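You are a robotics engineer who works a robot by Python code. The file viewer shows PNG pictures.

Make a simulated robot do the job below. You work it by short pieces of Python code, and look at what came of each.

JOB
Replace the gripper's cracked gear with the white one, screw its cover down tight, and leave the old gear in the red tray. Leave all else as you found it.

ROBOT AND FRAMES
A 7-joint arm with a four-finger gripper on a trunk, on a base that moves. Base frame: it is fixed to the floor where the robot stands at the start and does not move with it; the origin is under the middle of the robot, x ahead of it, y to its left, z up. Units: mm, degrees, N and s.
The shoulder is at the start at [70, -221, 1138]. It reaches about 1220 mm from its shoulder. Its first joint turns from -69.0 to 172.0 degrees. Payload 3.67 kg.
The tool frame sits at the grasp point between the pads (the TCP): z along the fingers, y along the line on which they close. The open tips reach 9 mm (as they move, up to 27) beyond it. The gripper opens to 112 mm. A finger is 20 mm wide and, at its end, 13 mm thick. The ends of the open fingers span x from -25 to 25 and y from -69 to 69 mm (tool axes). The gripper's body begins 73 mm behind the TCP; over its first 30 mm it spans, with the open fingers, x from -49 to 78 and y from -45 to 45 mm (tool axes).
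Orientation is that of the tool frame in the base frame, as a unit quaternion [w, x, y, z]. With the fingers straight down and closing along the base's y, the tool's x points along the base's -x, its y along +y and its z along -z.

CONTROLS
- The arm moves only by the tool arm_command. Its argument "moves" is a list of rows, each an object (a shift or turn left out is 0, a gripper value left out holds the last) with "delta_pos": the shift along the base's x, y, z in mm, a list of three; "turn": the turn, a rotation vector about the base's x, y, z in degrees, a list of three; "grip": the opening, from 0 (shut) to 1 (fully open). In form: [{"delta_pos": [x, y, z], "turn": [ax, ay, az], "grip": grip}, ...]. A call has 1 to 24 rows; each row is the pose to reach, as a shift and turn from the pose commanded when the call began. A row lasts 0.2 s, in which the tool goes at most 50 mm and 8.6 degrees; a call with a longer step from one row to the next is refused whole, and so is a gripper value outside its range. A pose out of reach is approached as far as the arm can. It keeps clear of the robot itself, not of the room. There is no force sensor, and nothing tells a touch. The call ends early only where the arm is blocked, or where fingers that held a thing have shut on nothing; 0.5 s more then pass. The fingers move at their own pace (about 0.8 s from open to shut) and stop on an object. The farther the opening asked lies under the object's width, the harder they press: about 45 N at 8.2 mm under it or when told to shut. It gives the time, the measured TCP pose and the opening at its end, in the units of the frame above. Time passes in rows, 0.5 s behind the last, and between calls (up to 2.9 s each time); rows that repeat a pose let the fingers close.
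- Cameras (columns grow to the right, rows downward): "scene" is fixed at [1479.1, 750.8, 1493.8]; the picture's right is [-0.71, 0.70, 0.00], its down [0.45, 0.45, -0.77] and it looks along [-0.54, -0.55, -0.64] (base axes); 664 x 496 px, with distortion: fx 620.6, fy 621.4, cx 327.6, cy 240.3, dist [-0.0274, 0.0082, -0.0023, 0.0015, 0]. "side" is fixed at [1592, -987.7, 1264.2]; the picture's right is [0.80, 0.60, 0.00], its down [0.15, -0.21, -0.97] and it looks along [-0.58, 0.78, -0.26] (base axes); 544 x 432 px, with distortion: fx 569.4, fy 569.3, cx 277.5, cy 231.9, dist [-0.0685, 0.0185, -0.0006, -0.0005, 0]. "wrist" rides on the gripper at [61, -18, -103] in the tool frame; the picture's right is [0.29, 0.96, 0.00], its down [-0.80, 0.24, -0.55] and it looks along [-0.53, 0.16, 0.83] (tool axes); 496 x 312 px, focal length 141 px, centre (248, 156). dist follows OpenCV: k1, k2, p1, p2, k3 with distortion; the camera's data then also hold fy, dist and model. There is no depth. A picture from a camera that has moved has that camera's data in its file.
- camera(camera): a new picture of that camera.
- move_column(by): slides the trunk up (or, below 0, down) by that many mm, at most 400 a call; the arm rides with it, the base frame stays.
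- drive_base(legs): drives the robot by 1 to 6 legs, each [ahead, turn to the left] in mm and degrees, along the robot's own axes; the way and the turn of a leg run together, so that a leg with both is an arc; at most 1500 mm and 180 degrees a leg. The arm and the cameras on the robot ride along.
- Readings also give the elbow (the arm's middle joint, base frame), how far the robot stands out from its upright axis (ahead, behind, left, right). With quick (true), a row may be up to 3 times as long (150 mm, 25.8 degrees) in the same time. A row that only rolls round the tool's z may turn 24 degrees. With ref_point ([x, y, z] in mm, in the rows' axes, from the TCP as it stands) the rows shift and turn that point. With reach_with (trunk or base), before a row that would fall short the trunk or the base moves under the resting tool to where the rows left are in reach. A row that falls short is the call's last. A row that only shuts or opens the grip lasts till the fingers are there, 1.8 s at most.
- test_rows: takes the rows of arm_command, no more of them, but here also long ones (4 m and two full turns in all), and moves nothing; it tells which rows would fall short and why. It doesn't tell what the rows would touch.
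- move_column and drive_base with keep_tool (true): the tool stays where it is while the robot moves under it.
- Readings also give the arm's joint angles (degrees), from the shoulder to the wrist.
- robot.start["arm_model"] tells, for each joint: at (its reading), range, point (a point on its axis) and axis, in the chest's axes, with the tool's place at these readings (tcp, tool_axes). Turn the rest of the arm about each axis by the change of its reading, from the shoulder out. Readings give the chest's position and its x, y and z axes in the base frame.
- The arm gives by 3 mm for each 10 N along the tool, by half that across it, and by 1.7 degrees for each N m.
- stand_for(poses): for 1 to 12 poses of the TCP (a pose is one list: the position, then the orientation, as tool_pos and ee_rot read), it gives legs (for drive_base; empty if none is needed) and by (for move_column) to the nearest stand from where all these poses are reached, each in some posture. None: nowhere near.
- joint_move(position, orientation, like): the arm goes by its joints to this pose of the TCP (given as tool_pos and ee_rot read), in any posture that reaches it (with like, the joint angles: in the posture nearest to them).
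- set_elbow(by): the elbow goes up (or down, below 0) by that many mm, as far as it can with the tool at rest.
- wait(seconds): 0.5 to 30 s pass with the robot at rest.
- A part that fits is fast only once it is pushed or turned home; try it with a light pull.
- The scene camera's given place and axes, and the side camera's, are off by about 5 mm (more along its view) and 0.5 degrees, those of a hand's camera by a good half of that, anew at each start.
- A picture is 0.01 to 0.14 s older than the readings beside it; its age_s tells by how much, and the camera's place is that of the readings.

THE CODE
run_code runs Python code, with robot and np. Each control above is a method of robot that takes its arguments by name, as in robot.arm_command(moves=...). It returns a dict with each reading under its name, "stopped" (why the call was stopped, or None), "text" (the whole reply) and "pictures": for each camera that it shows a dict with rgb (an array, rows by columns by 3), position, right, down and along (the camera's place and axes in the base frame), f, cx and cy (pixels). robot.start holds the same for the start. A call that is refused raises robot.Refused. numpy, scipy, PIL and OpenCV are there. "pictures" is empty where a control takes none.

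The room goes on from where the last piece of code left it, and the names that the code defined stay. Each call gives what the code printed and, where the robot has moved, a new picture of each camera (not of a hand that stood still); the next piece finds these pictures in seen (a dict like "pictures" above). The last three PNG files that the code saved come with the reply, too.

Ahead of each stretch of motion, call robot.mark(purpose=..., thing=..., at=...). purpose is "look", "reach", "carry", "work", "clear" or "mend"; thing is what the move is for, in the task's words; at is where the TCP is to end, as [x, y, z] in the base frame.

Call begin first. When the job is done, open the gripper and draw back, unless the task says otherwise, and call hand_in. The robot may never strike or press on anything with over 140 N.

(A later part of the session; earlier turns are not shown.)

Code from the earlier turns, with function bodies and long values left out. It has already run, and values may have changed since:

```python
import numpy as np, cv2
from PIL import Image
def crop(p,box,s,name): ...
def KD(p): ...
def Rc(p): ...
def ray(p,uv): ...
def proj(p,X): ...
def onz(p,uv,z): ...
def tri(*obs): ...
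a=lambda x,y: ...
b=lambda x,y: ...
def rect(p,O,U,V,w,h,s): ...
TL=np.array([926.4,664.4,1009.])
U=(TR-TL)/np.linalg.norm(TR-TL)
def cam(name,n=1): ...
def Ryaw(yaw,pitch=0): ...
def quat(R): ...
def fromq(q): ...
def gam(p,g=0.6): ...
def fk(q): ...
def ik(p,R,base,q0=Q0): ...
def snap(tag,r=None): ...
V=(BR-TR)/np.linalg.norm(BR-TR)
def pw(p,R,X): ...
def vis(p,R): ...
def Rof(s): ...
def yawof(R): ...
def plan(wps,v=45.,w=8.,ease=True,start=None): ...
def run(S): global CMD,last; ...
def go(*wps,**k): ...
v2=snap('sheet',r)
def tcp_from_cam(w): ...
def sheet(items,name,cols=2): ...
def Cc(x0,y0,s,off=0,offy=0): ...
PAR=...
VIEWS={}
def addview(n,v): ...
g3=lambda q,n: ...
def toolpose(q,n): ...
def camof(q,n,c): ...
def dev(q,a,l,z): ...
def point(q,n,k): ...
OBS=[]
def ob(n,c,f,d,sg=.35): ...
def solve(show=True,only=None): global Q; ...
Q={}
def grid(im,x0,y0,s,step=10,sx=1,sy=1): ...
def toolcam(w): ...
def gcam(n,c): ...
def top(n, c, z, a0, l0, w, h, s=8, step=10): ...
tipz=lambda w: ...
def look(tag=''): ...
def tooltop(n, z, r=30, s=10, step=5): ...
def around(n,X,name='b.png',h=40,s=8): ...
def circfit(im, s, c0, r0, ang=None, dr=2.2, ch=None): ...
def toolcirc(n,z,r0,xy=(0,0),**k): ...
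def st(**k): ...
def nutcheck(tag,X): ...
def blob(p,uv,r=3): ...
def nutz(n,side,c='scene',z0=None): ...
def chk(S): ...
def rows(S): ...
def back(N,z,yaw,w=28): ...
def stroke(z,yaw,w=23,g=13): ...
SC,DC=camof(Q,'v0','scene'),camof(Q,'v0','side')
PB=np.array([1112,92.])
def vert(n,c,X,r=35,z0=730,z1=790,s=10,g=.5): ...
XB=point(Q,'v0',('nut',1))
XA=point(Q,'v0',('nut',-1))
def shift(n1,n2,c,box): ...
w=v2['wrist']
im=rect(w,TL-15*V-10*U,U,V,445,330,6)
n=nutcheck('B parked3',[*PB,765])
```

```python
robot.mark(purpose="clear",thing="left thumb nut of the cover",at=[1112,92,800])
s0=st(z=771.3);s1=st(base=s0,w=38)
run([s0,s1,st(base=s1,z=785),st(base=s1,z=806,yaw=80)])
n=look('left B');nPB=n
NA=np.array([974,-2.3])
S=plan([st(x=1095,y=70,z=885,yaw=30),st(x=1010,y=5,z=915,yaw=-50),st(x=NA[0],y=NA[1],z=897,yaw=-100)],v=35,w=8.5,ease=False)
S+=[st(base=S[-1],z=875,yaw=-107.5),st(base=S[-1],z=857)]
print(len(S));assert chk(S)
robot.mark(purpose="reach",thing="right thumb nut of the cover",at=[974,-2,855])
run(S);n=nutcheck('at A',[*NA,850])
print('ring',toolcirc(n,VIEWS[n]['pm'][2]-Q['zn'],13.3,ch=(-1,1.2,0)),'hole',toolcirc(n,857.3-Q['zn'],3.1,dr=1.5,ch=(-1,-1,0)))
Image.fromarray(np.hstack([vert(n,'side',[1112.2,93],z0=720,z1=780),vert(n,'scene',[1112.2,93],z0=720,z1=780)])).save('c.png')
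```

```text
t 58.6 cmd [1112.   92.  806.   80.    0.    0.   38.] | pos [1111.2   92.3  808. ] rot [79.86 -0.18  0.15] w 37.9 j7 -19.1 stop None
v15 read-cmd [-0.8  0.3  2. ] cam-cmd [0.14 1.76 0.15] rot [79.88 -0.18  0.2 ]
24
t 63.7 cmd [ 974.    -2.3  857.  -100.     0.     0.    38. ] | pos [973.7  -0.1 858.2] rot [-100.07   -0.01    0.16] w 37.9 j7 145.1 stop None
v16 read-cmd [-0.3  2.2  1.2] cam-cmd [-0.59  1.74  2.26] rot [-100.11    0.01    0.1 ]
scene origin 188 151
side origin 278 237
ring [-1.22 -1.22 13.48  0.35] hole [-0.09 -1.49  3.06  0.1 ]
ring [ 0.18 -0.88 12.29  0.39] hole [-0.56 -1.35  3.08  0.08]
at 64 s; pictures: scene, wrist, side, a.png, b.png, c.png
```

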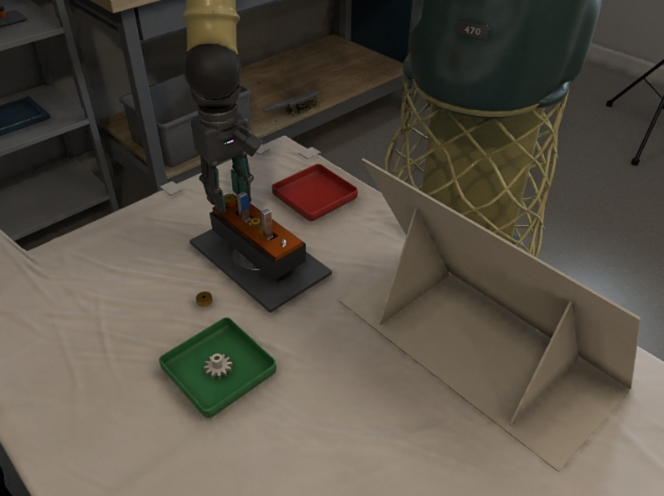

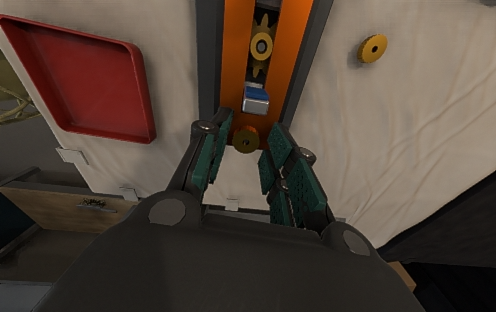

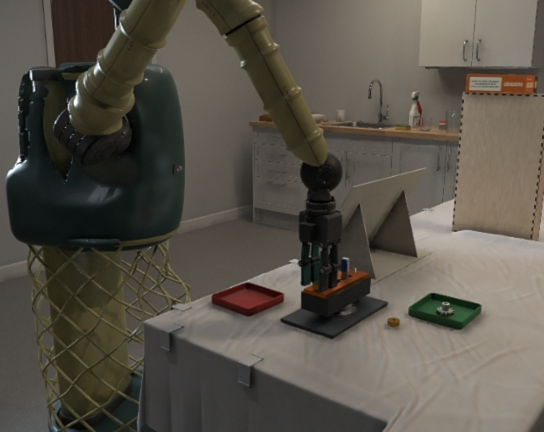

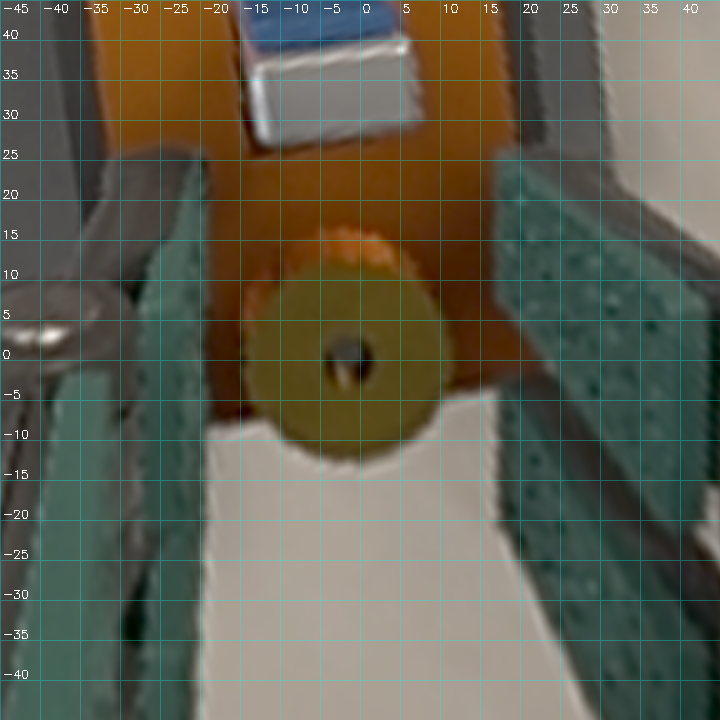

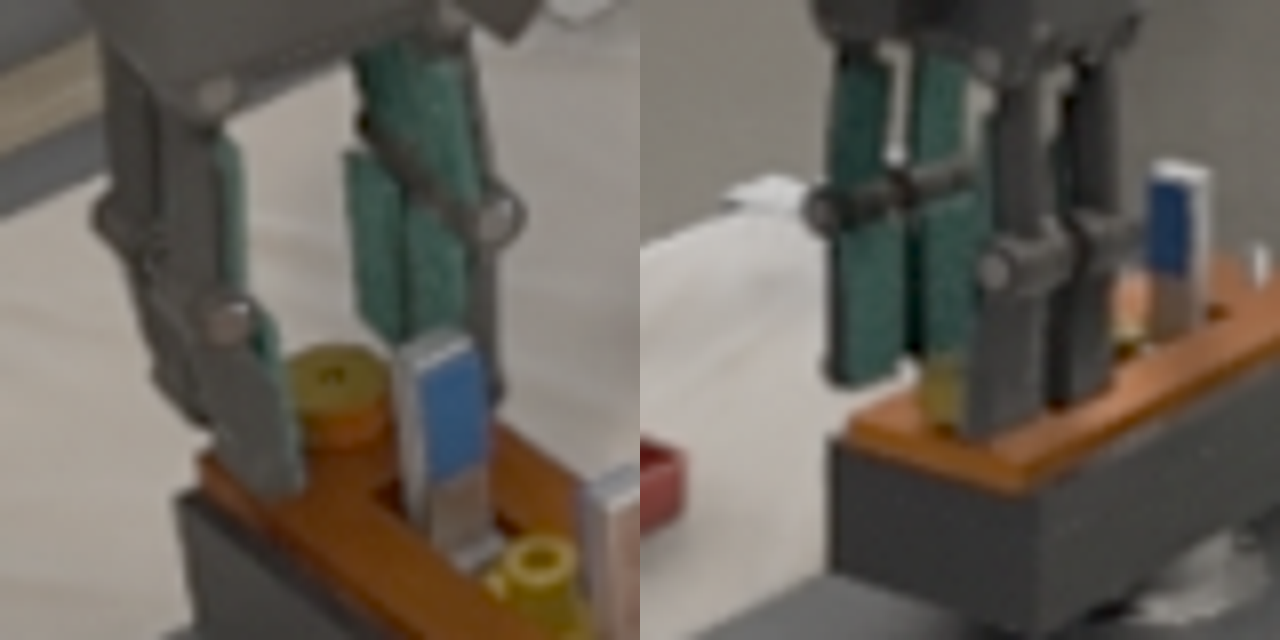

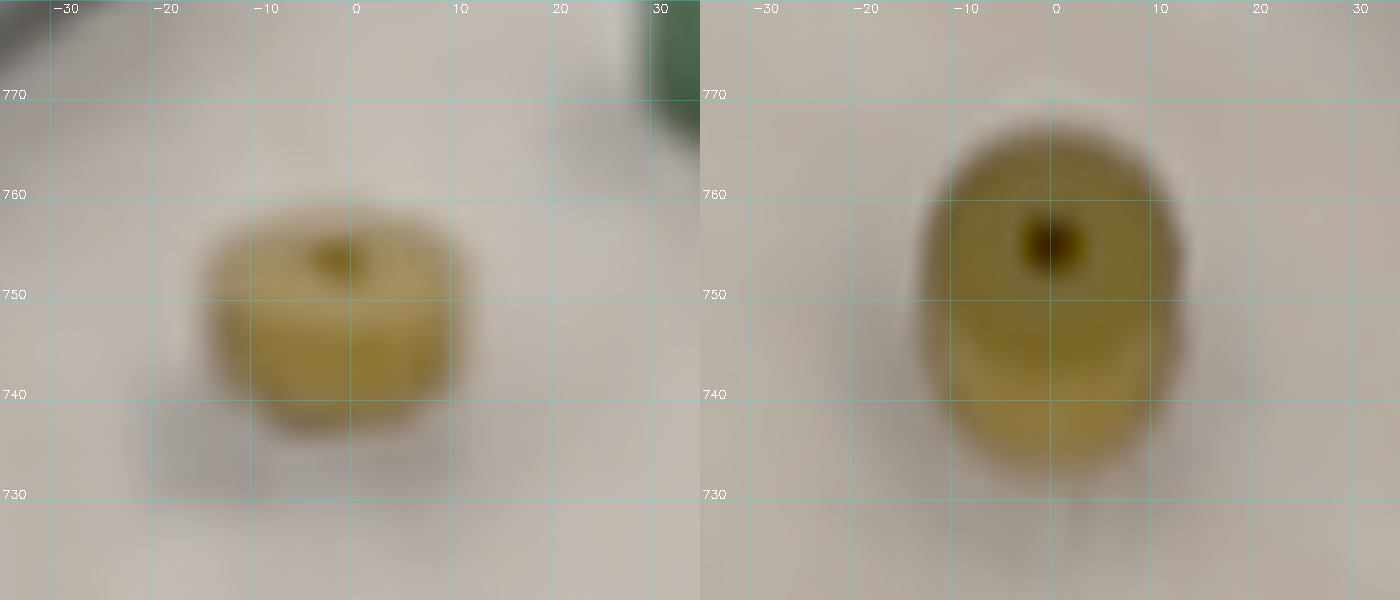

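```python
NA=np.array([972.9,-2.6])
robot.mark(purpose="work",thing="right thumb nut of the cover",at=[973,-2.6,860])
s1=st(x=NA[0],y=NA[1],z=854.5,yaw=-107,w=33);s2=st(base=s1,w=13)
S=[s1,s2]+plan([st(base=s2,yaw=225,z=858.5)],w=23,start=s2)
assert chk(S)
r=run(S);print(r['text']);turnsA=332
n=nutcheck('A %d'%turnsA,[*NA,850]);h=nutz(n,-1,z0=turnsA/360);print(turnsA,h)
```

```text
t 67.9 cmd [972.9  -2.6 858.5 225.    0.    0.   13. ] | pos [972.   -1.6 857.9] rot [-134.72   -0.02    0.26] w 21.6 j7 -152.5 stop None
clock: 67.9
tool_pos: [972.0, -1.6, 857.9]
ee_rot: [-0.002, 0.923, 0.385, 0.001]
grip_width: 21.6
joint angles: [122.5, 50.2, 40.7, 114.5, -79.5, -61.2, -152.5]
elbow: [808.0, -394.0, 1306.3]
joints allow a turn about the tool's z of: [360.0, -20.0]
trunk travel left (down, up): [-586.0, 254.0]
robot x, y, heading: [243.0, 44.7, 20.3]
stands out: [739.0, 280.0, 300.0, 705.0]
chest position: [246.8, 43.3, 1137.8]
chest axes: [[0.9398, 0.3418, -0.0008], [-0.3418, 0.9398, 0.0006], [0.0009, -0.0003, 1.0]]
v17 read-cmd [-0.9  1.  -0.6] cam-cmd [-1.45  2.2  -1.13] rot [-134.7     0.03    0.16]
scene origin 188 151
side origin 278 237
ring [-2.31 -1.28 14.74  0.79] hole [-0.16 -0.4   3.17  0.11]
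332 (np.float64(0.46), array([ 0.11, -0.23]))
at 68 s; pictures: scene, wrist, side, a.png, b.png
```

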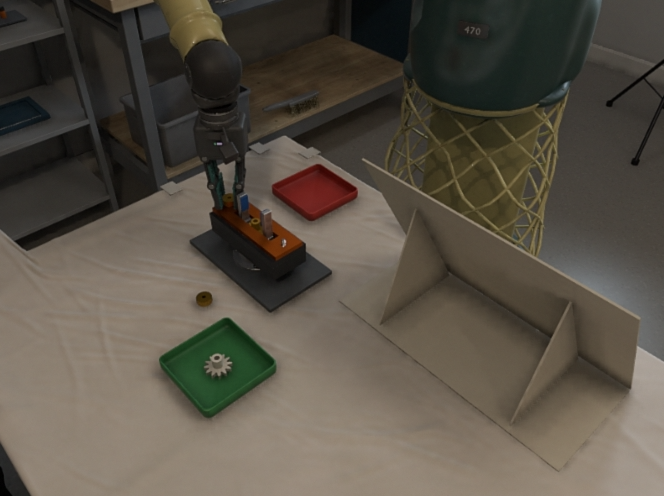

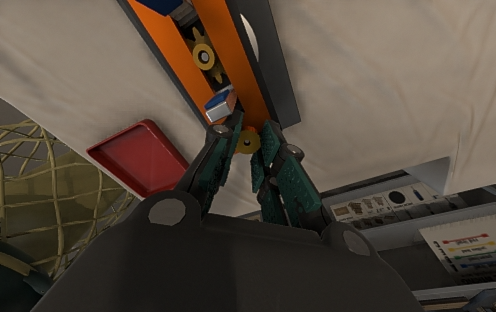

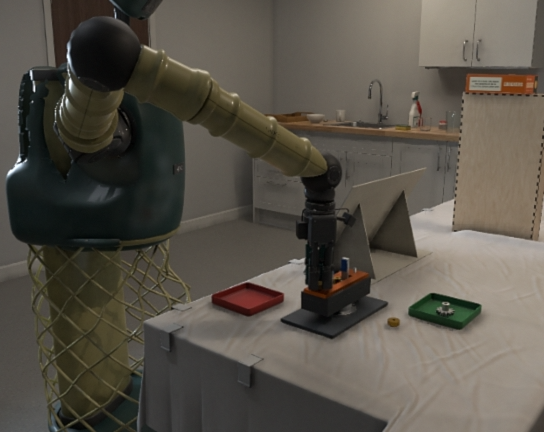

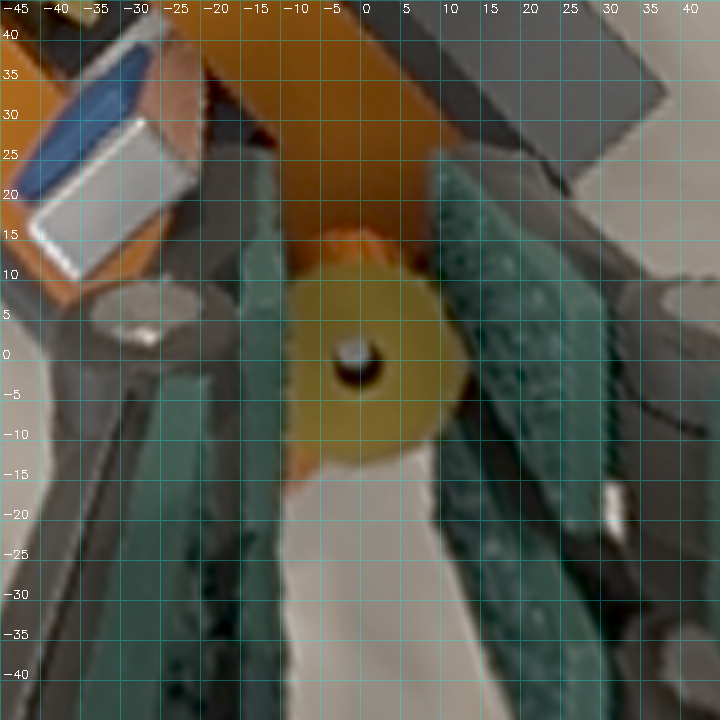

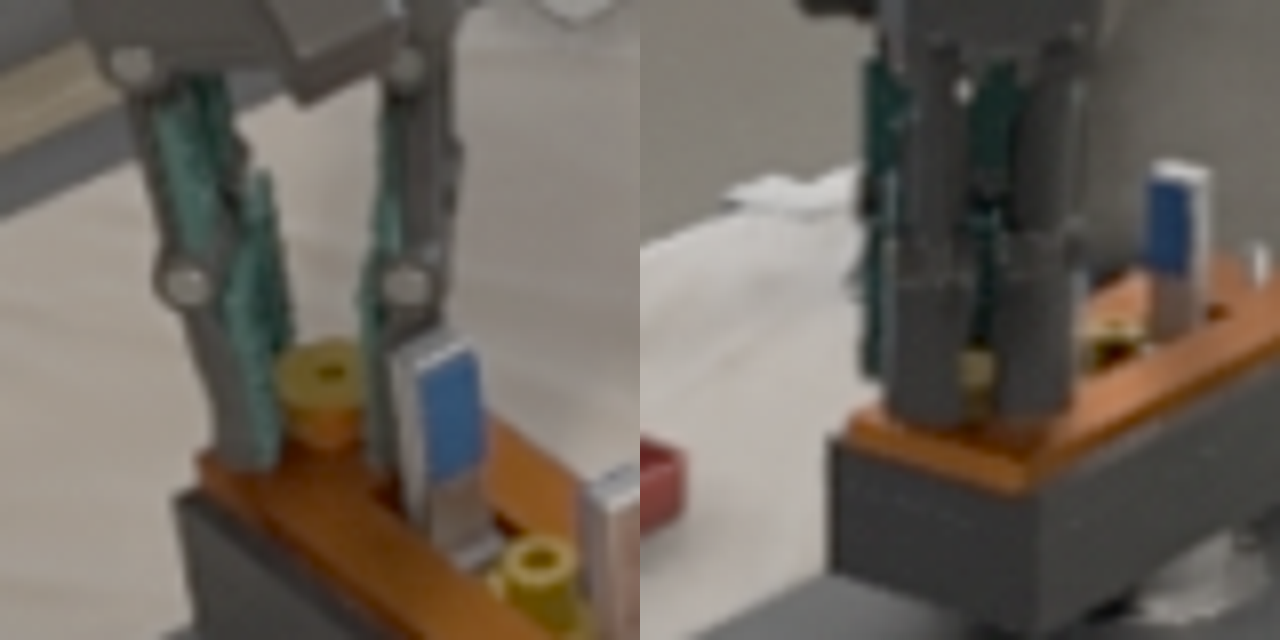

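```python
def tryyaw(fn,cands):
    for y in cands:
        try: fn(y);return y
        except AssertionError: pass
    raise RuntimeError('no yaw')
for k in range(4):
    z=853.8+turnsA/360
    y0=tryyaw(lambda y:back(NA,z,y),[-138,-125,-107] if turnsA<1300 else [40]);print(last['elbow'],last['joint angles'])
    y1=tryyaw(lambda y:stroke(z+4.5,y),[236,225] if turnsA<1300 else [200]);turnsA+=y1-y0
    n=nutcheck('A %d'%turnsA,[*NA,850]);h=nutz(n,-1,z0=turnsA/360+1);print(turnsA,h)
    if abs(h[0]-turnsA/360)>1.2: break
```

```text
t 72.2 cmd [ 972.9    -2.6   854.72 -138.      0.      0.     28.  ] | pos [971.2  -0.7 856.5] rot [-138.06    0.15    0.07] w 27.6 j7 167.8 stop None
[763.3, -110.2, 1496.6] [138.7, 10.6, -0.3, 114.4, -18.6, -25.0, 167.8]
t 76.6 cmd [972.9   -2.6  859.22 236.     0.     0.    13.  ] | pos [971.7  -0.5 857.2] rot [-123.95   -0.2     0.11] w 22.1 j7 -162.9 stop None
v18 read-cmd [-1.2   2.1  -2.02] cam-cmd [-0.07  1.44 -2.61] rot [-124.01   -0.21    0.01]
scene origin 188 151
side origin 278 237
ring [-1.96 -0.78 13.99  0.85] hole [-1.06 -0.02  2.98  0.18]
706 (np.float64(1.46), array([ 0.01, -0.68]))
t 81.1 cmd [ 972.9    -2.6   855.76 -138.      0.      0.     28.  ] | pos [970.   -0.6 855.8] rot [-138.06    0.04    0.11] w 27.9 j7 168.4 stop None
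[763.3, -111.2, 1499.3] [138.8, 10.9, -0.1, 114.4, -19.3, -25.1, 168.4]
t 85.6 cmd [972.9   -2.6  860.26 236.     0.     0.    13.  ] | pos [972.   -1.4 857.3] rot [-124.21    0.26   -0.01] w 24.0 j7 -163.0 stop None
v19 read-cmd [-0.9   1.2  -2.96] cam-cmd [ 0.39  1.39 -3.08] rot [-124.16    0.27   -0.09]
scene origin 188 151
side origin 278 237
ring [ 0.97  1.31 12.86  1.5 ] hole [-0.67 -0.14  2.99  0.09]
1080 (np.float64(2.49), array([-0.5 , -1.09]))
t 90.1 cmd [ 972.9   -2.6  856.8 -138.     0.     0.    28. ] | pos [970.5  -0.8 857.7] rot [-138.16   -0.17    0.19] w 28.1 j7 170.6 stop None
[762.1, -115.0, 1497.8] [138.9, 11.7, 0.5, 114.7, -21.8, -25.0, 170.6]
t 94.5 cmd [972.9  -2.6 861.3 236.    0.    0.   13. ] | pos [970.7  -2.2 862.4] rot [-123.79   -0.15    0.21] w 22.0 j7 -163.2 stop None
v20 read-cmd [-2.2  0.4  1.1] cam-cmd [-1.16  2.38  1.5 ] rot [-123.78   -0.13    0.18]
scene origin 188 151
side origin 278 237
ring [-1.03 -2.77 12.61  0.79] hole [-1.7   0.03  3.03  0.08]
1454 (np.float64(8.18), array([-0.13, -3.78]))
at 95 s; pictures: scene, wrist, side, a.png, b.png
```

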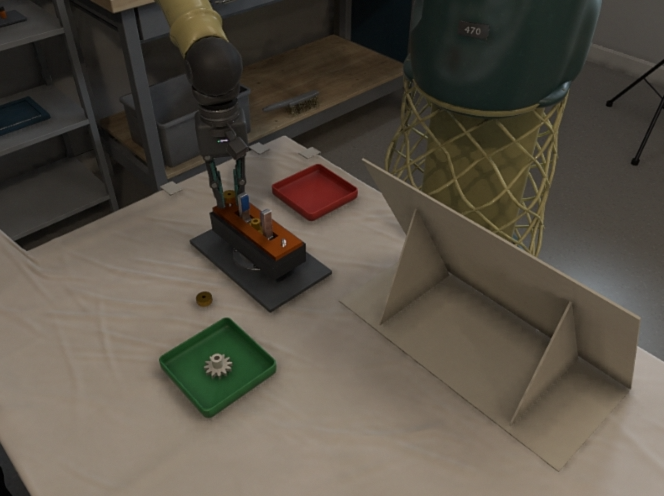

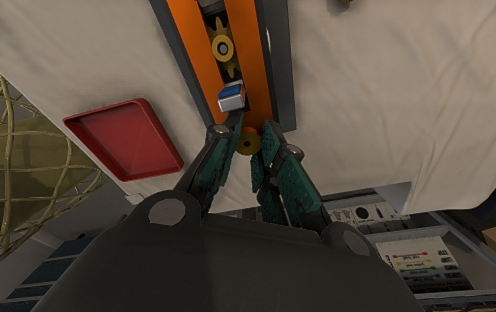

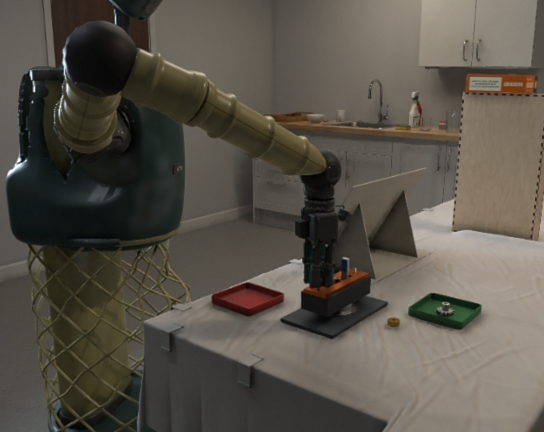

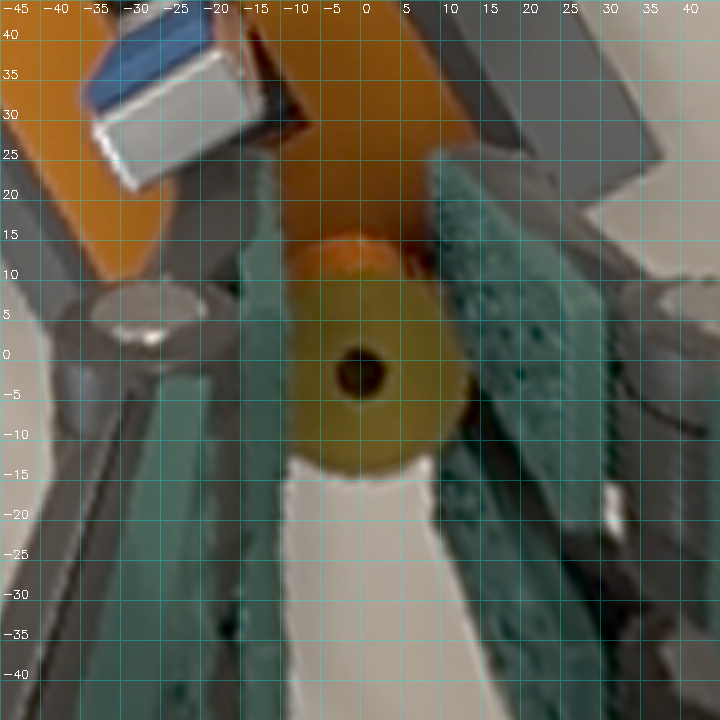

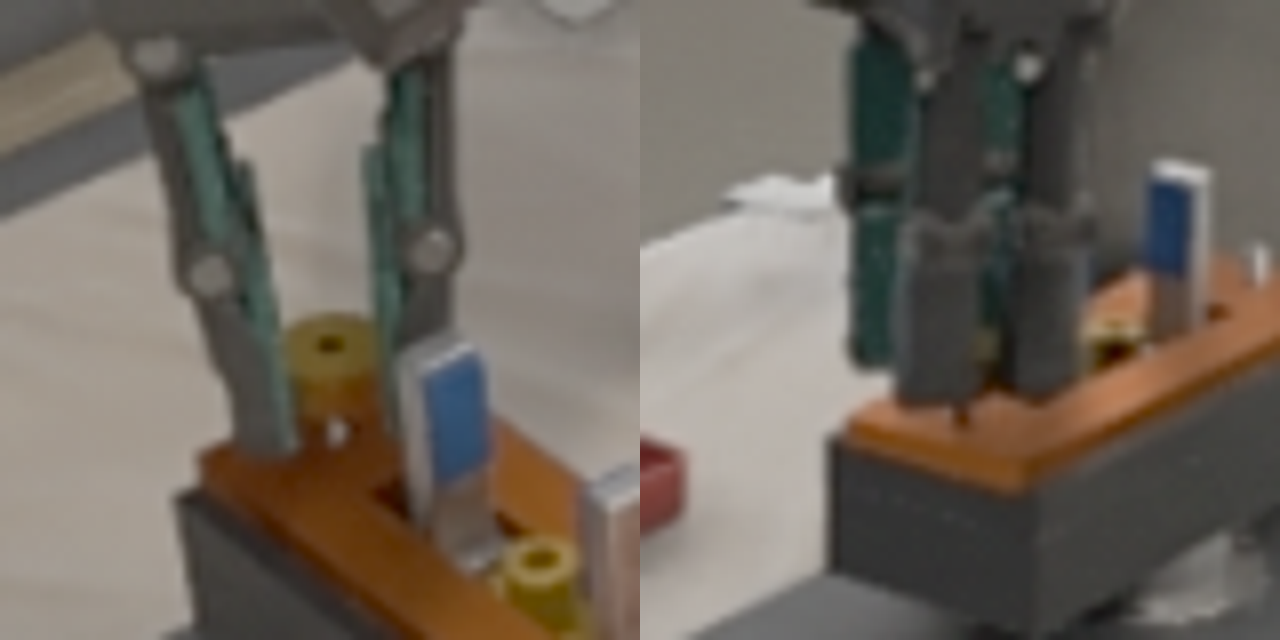

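```python
PA=np.array([1000,-128.])
S=[st(z=867),st(z=877)]
S+=plan([st(x=974,y=-8,z=893,yaw=222),st(x=988,y=-80,z=882,yaw=185),st(x=PA[0]-.5,y=PA[1]+2,z=820,yaw=150),st(x=PA[0],y=PA[1],z=778,yaw=132)],v=28,w=8.4,start=S[-1])
S+=[st(base=S[-1],z=773.5),st(base=S[-1],z=770)]
print(len(S));assert chk(S)
robot.mark(purpose="carry",thing="right thumb nut of the cover",at=[1000,-128,772])
run(S);n=nutcheck('A parked',[*PA,765])
```

```text
18
t 98.4 cmd [1000. -128.  770.  132.    0.    0.   13.] | pos [ 999.4 -127.1  772.1] rot [132.2    0.1    0.05] w 22.0 j7 -70.1 stop None
v21 read-cmd [-0.6  0.9  2.1] cam-cmd [-0.02  2.56  0.63] rot [132.24   0.1    0.06]
scene origin 141 166
side origin 254 297
ring [-1.73  0.14 13.56  0.35] hole [-1.68  0.17  2.9   0.09]
at 98 s; pictures: scene, wrist, side, a.png, b.png
```

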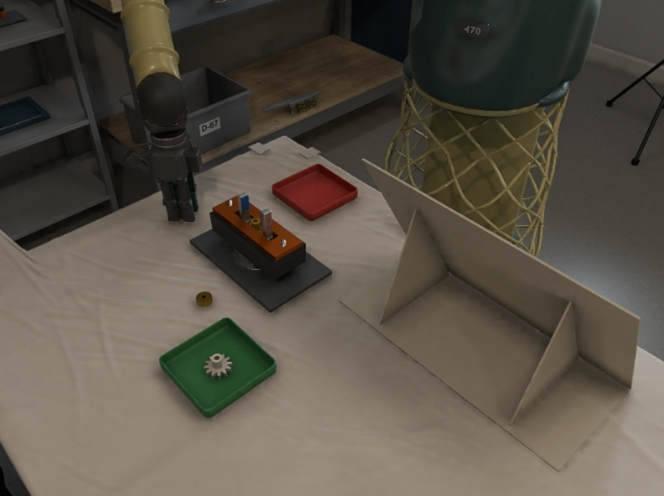

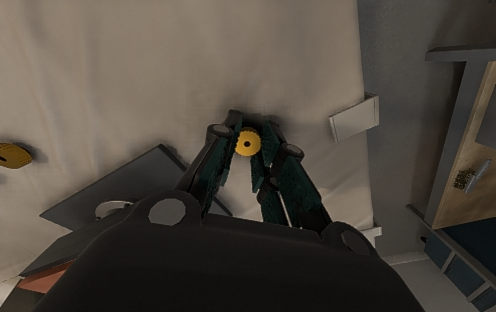

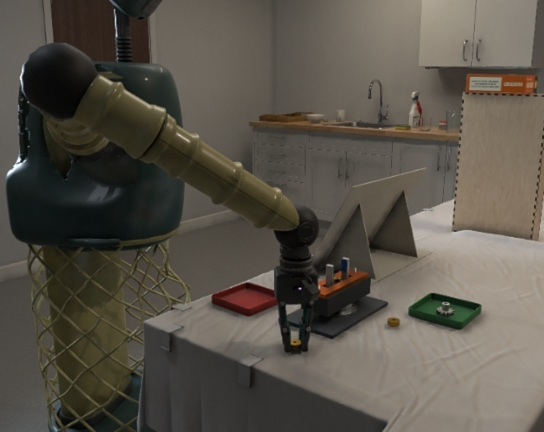

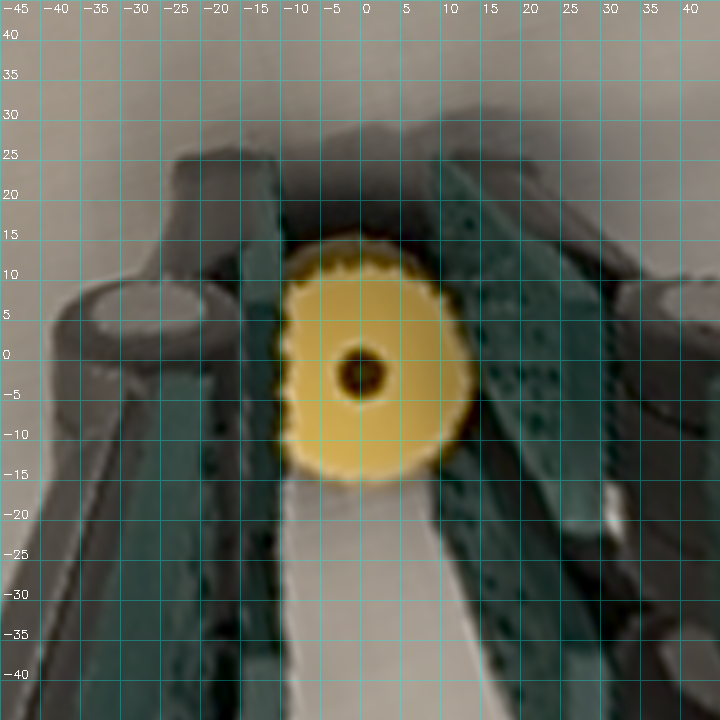

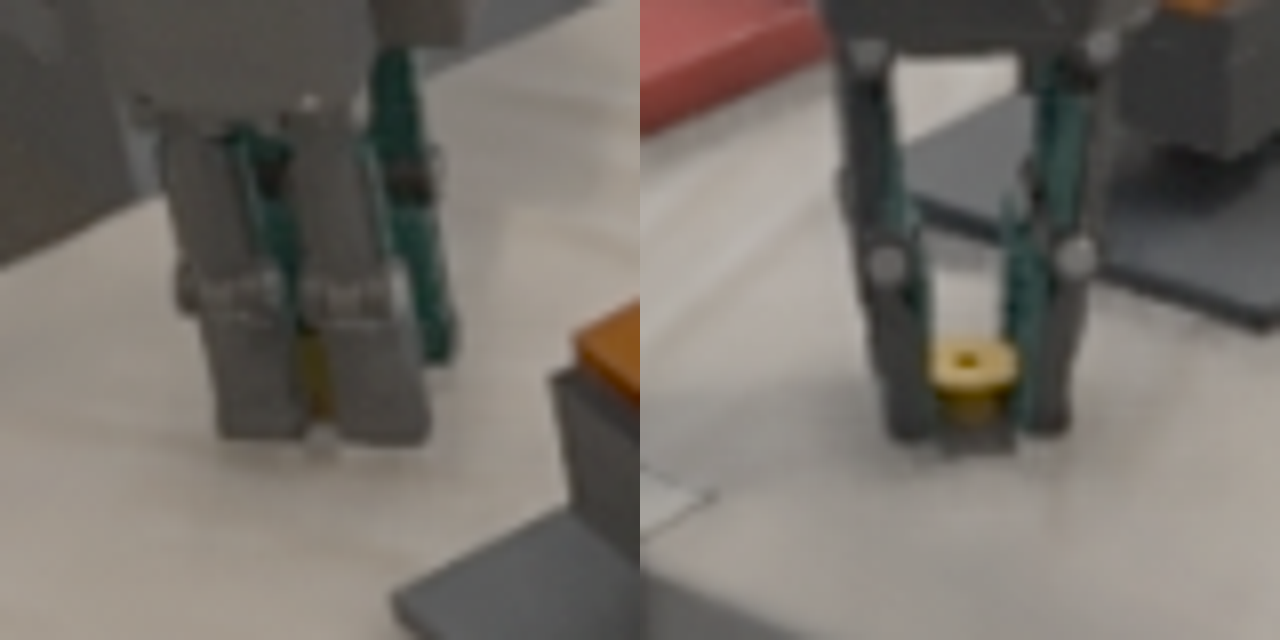

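```python
robot.mark(purpose="clear",thing="right thumb nut of the cover",at=[1000,-128,805])
s1=st(w=38)
run([s1,st(base=s1,z=783),st(base=s1,z=806,yaw=128)])
nPA=look('left A')
CC=np.array([976.8,72.5])
S=plan([st(x=995,y=-105,z=885,yaw=115,w=55),st(x=982,y=10,z=922,yaw=95,w=70),st(x=CC[0],y=CC[1]-1,z=895,yaw=87.5,w=72),st(x=CC[0],y=CC[1],z=850,yaw=87.5,w=72)],v=35,w=8.4,ease=False)
S+=[st(base=S[-1],z=841)]
print(len(S));assert chk(S)
robot.mark(purpose="reach",thing="the gripper's cover",at=[977,73,840])
run(S);n=look('at cover');nC0=n
addview(n,VIEWS[n]);crop(gam(VIEWS[n]['wrist']),(120,0,360,230),5,'a.png');around(n,[977,73,830],h=56,s=6)
Image.fromarray(top(n,'wrist',Q['zc'],-45,-100,200,90,7)).save('c.png')
```

```text
t 99.7 cmd [1000. -128.  806.  128.    0.    0.   38.] | pos [ 998.3 -127.7  806.4] rot [128.15   0.05   0.15] w 37.7 j7 -67.0 stop None
v22 read-cmd [-1.7  0.3  0.4] cam-cmd [-0.34  0.12 -0.33] rot [128.19   0.01   0.14]
11
t 102.3 cmd [976.8  72.5 841.   87.5   0.    0.   72. ] | pos [976.5  73.8 841.8] rot [87.57 -0.16 -0.  ] w 70.6 j7 -12.1 stop None
v23 read-cmd [-0.3  1.3  0.8] cam-cmd [0.4  1.7  0.52] rot [87.58 -0.2  -0.06]
scene origin 199 164
side origin 281 221
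at 102 s; pictures: scene, wrist, side, a.png, b.png, c.png
```

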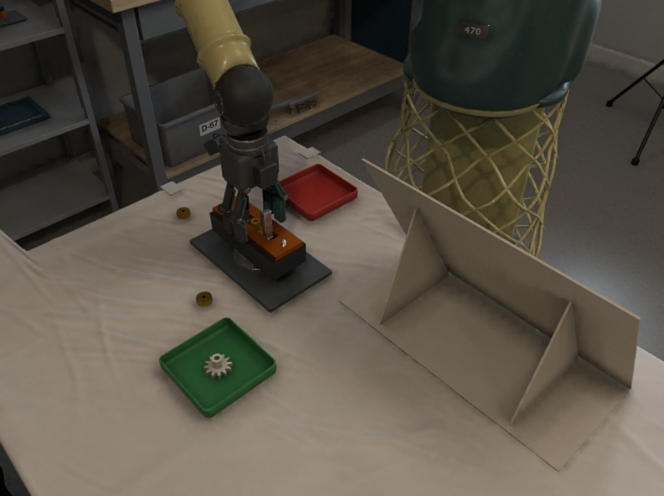

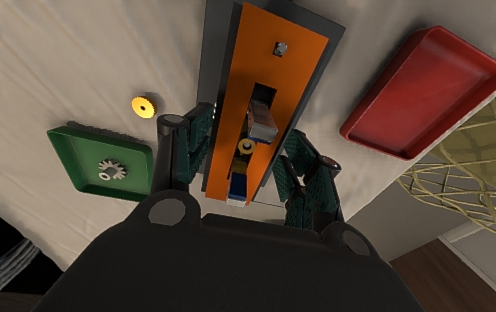

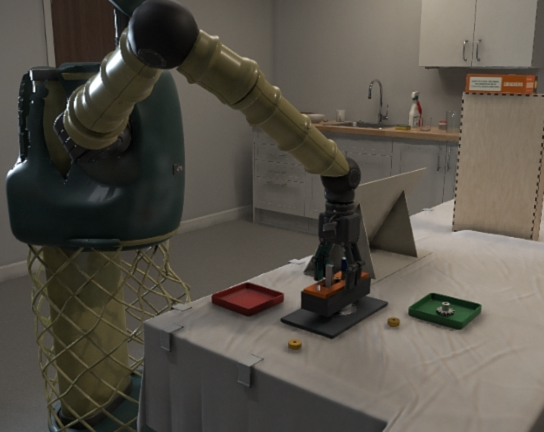

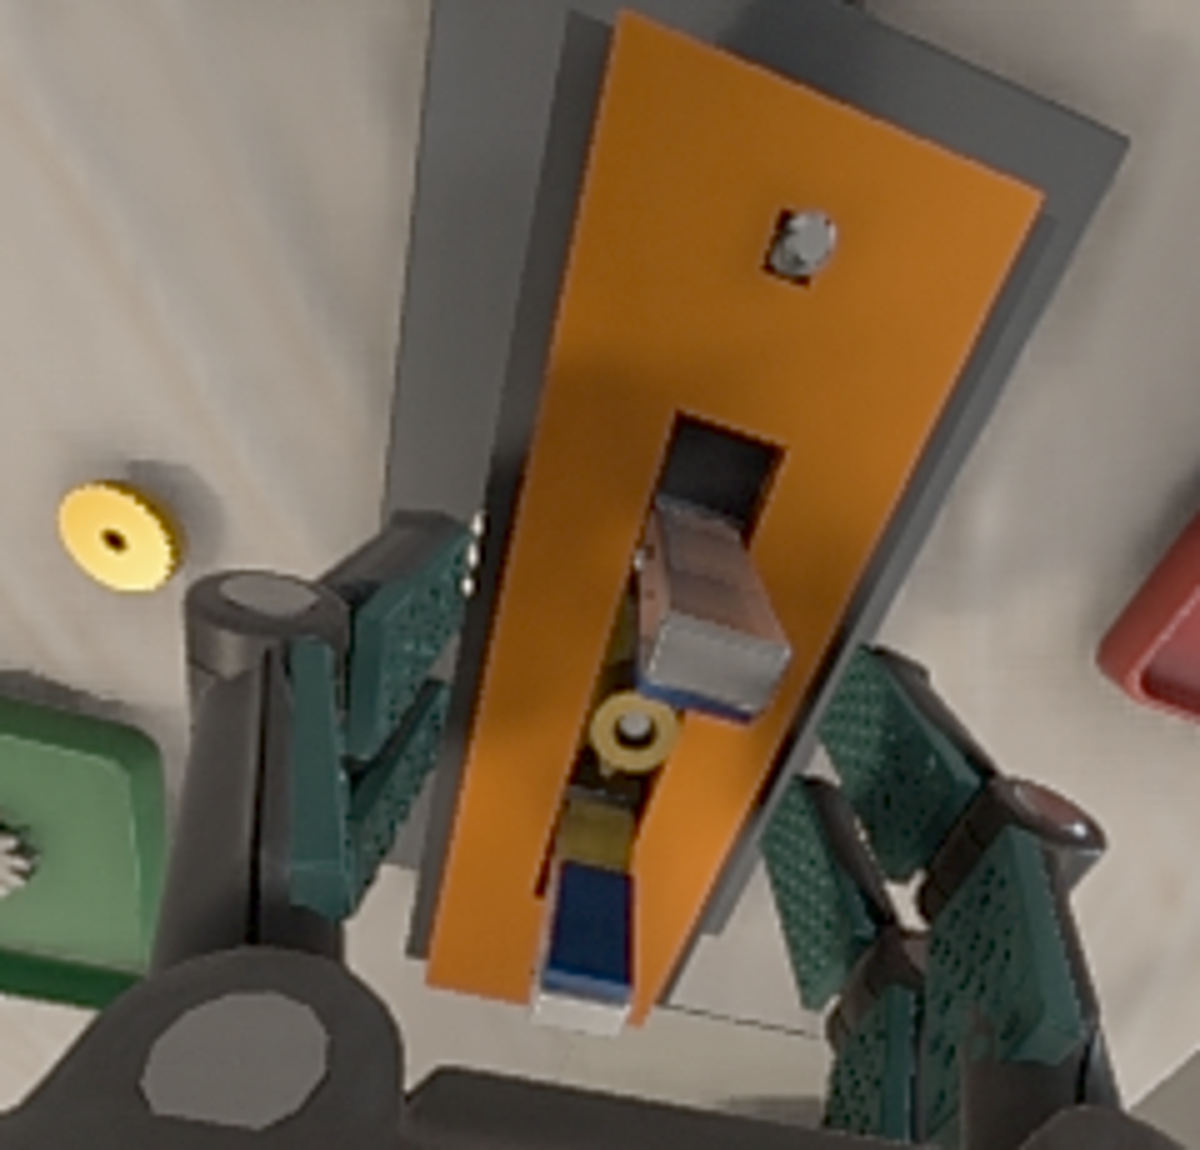

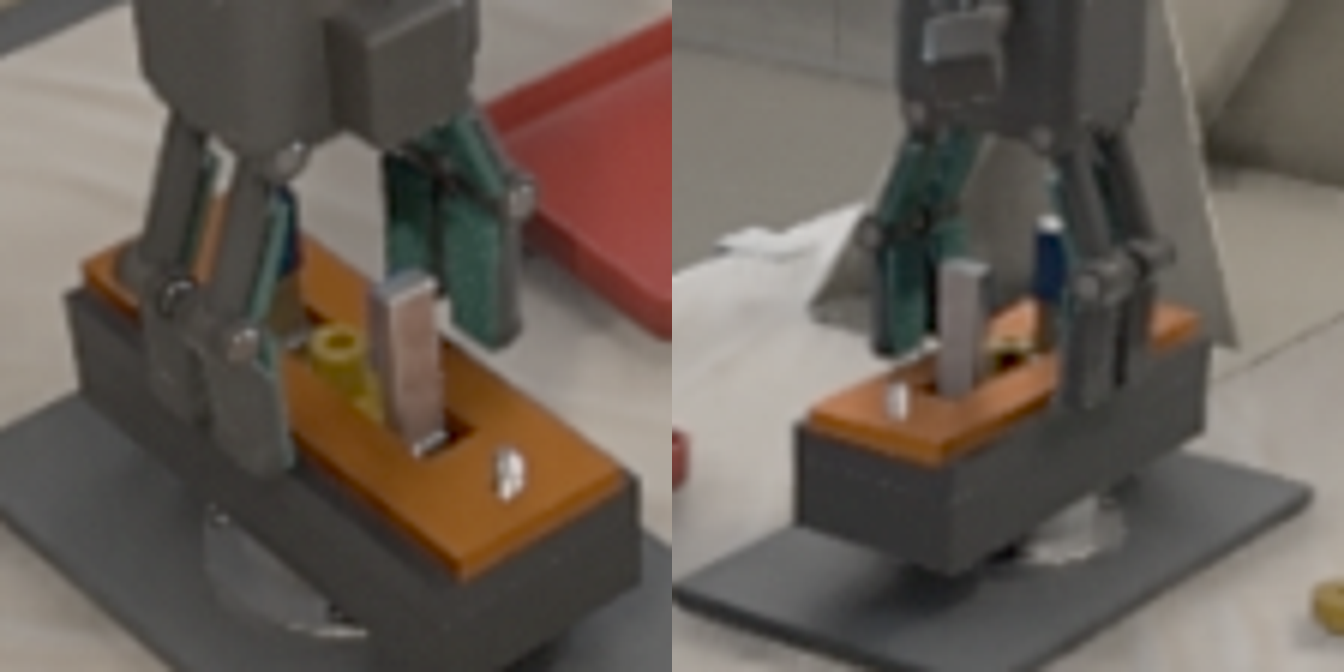

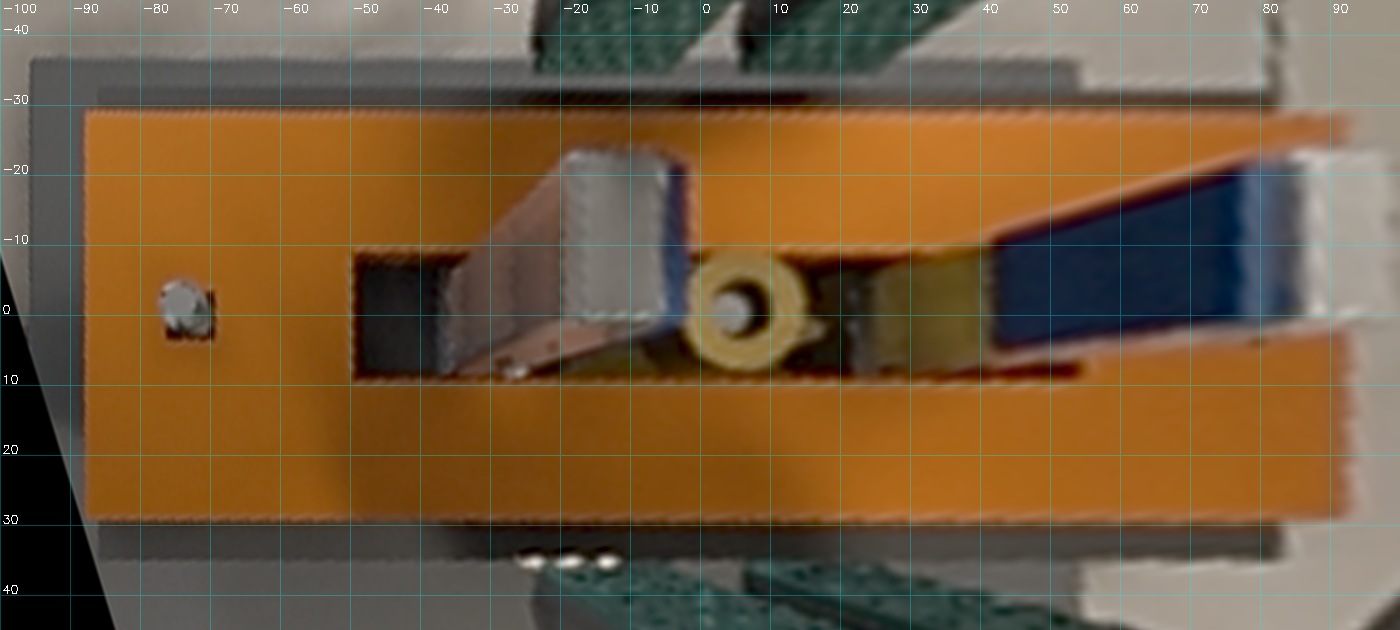

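```python
PAR.update(ha=(35,3),hl=(90,3),zt=(813.5,4),t70=(22.3,1),nbx=(1112,3),nby=(93,3),nax=(999,3),nay=(-127,3),npz=(754,3))
H=lambda i,j:('fn',lambda q:dev(q,i*q['ha'],j*q['hl'],q['zt']))
kNB=('fn',lambda q:np.array([q['nbx'],q['nby'],q['npz']]));kNA=('fn',lambda q:np.array([q['nax'],q['nay'],q['npz']]))
ob(n,'wrist',Cc(120,0,5),{('cov',1,-1):(617,7),('cov',-1,-1):(1045,196),('cov',1,1):(426,984),('cov',-1,1):(642,1025),('slot',1,-1):(678,410),('slot',-1,-1):(787,448),('slot',1,1):(533,897),('hub',):(633,733),('plate',-1,-1):(1130,141),kNB:(115,540),
 H(1,-1):(570,11),H(-1,-1):(1058,222),H(1,1):(406,953),H(-1,1):(669,1003),('jaw',-1):(720,664),('to',1,1):(862,645),('ti',1,1):(815,730),('ti',-1,1):(793,775),('to',-1,1):(756,845),('kn',1,-1):(270,593),('kn',1,1):(1050,812)})
for c,cm in(('scene',SC),('side',DC)):
    OBS.append((n,c,kNB,blob(VIEWS[n][c],proj(cm,[1111.5,93,754]),2),.3));OBS.append((n,c,kNA,blob(VIEWS[n][c],proj(cm,[999.5,-127,754]),2),.3))
solve()
print(toolpose(Q,n)[0])
```

```text
x0=976.69±0.27, y0=73.54±0.30, psi=-2.39±0.09, zp=748.99±0.66, zc=820.28±0.57, zn=836.58±0.66, zh=828.14±0.65, zj=867.05±0.61, pa=68.63±0.21, pl=118.71±0.26, ca=29.05±0.14, cl=89.69±0.22, nl=75.15±0.30, jl=33.06±0.29, sa=8.86±0.14, sl=51.45±0.20, wx=1180.09±0.68, wy=220.15±0.81, wz=767.28±0.89, kx=25.13±0.20, ky=12.98±0.18, kz=47.83±0.29, t112=8.60±0.42, t47=25.61±0.44, fo=24.52±0.13, fi=5.48±0.14, scenep0=-1.53±2.51, scener0=0.32±0.12, scenep1=-0.94±2.15, scener1=-0.31±0.13, scenep2=-5.14±2.51, scener2=-0.22±0.13, sidep0=0.92±3.52, sider0=-0.05±0.12, sidep1=4.01±2.29, sider1=-0.27±0.15, sidep2=-1.02±3.45, sider2=0.06±0.16, wristp0=-0.22±0.25, wristr0=-0.20±0.08, wristp1=-0.05±0.21, wristr1=-0.13±0.09, wristp2=4.60±0.47, wristr2=-0.39±0.08, v0p0=0.16±0.49, v0p1=0.24±0.49,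 v0p2=0.12±0.47, v1p0=-0.37±0.35, v1p1=0.24±0.38, v1p2=-0.24±0.38, v3p0=-0.09±0.31, v3p1=-0.25±0.36, v3p2=0.87±0.38, v4p0=0.38±0.31, v4p1=0.68±0.39, v4p2=-0.49±0.39, t40=26.25±0.39, v23p0=-0.07±0.29, v23p1=-1.41±0.36, v23p2=-0.02±0.36, ha=35.99±0.22, hl=89.53±0.29, zt=811.63±0.78, t70=22.51±0.42, nbx=1111.37±0.48, nby=92.82±0.53, nax=999.64±0.68, nay=-126.73±0.80, npz=754.29±0.67
rms 0.9002782466415482
('v1', 'wrist', ('cov', 1, -1)) [ 2.63 -1.07]
('v3', 'scene', ('to', 1, -1)) [-2.32 -1.33]
('v1', 'scene', ('to', -1, -1)) [2.24 0.23]
('v4', 'wrist', ('to', 1, 1)) [-2.3 -0.4]
('v4', 'wrist', ('to', 1, -1)) [2.54 0.32]
('v23', 'wrist', ('kn', 1, -1)) [-0.59  2.31]
[976.77  72.59 841.64]
at 102 s; pictures: none, as the robot has not moved
```

```python
SC,DC=camof(Q,'v0','scene'),camof(Q,'v0','side')
robot.mark(purpose="carry",thing="the gripper's cover",at=[1140,-80,767])
s1=st(z=838.5,w=66);s2=st(base=s1,w=46)
run([s1,s2]);nC1=look('cover gripped')
def coverview(n,z=18.9,s=7): return grid(rect(toolcam(VIEWS[n]['wrist']),[100,45,z],[-1,0,0],[0,-1,0],200,90,s),100,45,s,10,-1,-1)
if 53<last['grip_width']<60:
    run([st(z=z) for z in(842,849,858,869,881,893,903,908)]);nC2=look('cover lifted')
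    Image.fromarray(np.vstack([coverview(nC1),coverview(nC2)])).save('a.png');around(nC2,[977,73,860],h=56,s=6)
```

```text
t 103.1 cmd [976.8  72.5 838.5  87.5   0.    0.   46. ] | pos [977.4  73.8 840.2] rot [87.57 -0.08  0.08] w 57.8 j7 -12.1 stop None
v24 read-cmd [0.6 1.3 1.7] cam-cmd [1.05 2.03 2.19] rot [87.58 -0.09  0.05]
t 105.2 cmd [976.8  72.5 908.   87.5   0.    0.   46. ] | pos [977.   73.1 907.6] rot [87.57 -0.16 -0.  ] w 57.8 j7 -14.6 stop None
v25 read-cmd [ 0.2  0.6 -0.4] cam-cmd [-0.17  0.24 -0.52] rot [87.6  -0.16  0.01]
scene origin 197 150
side origin 282 208
at 105 s; pictures: scene, wrist, side, a.png, b.png
```

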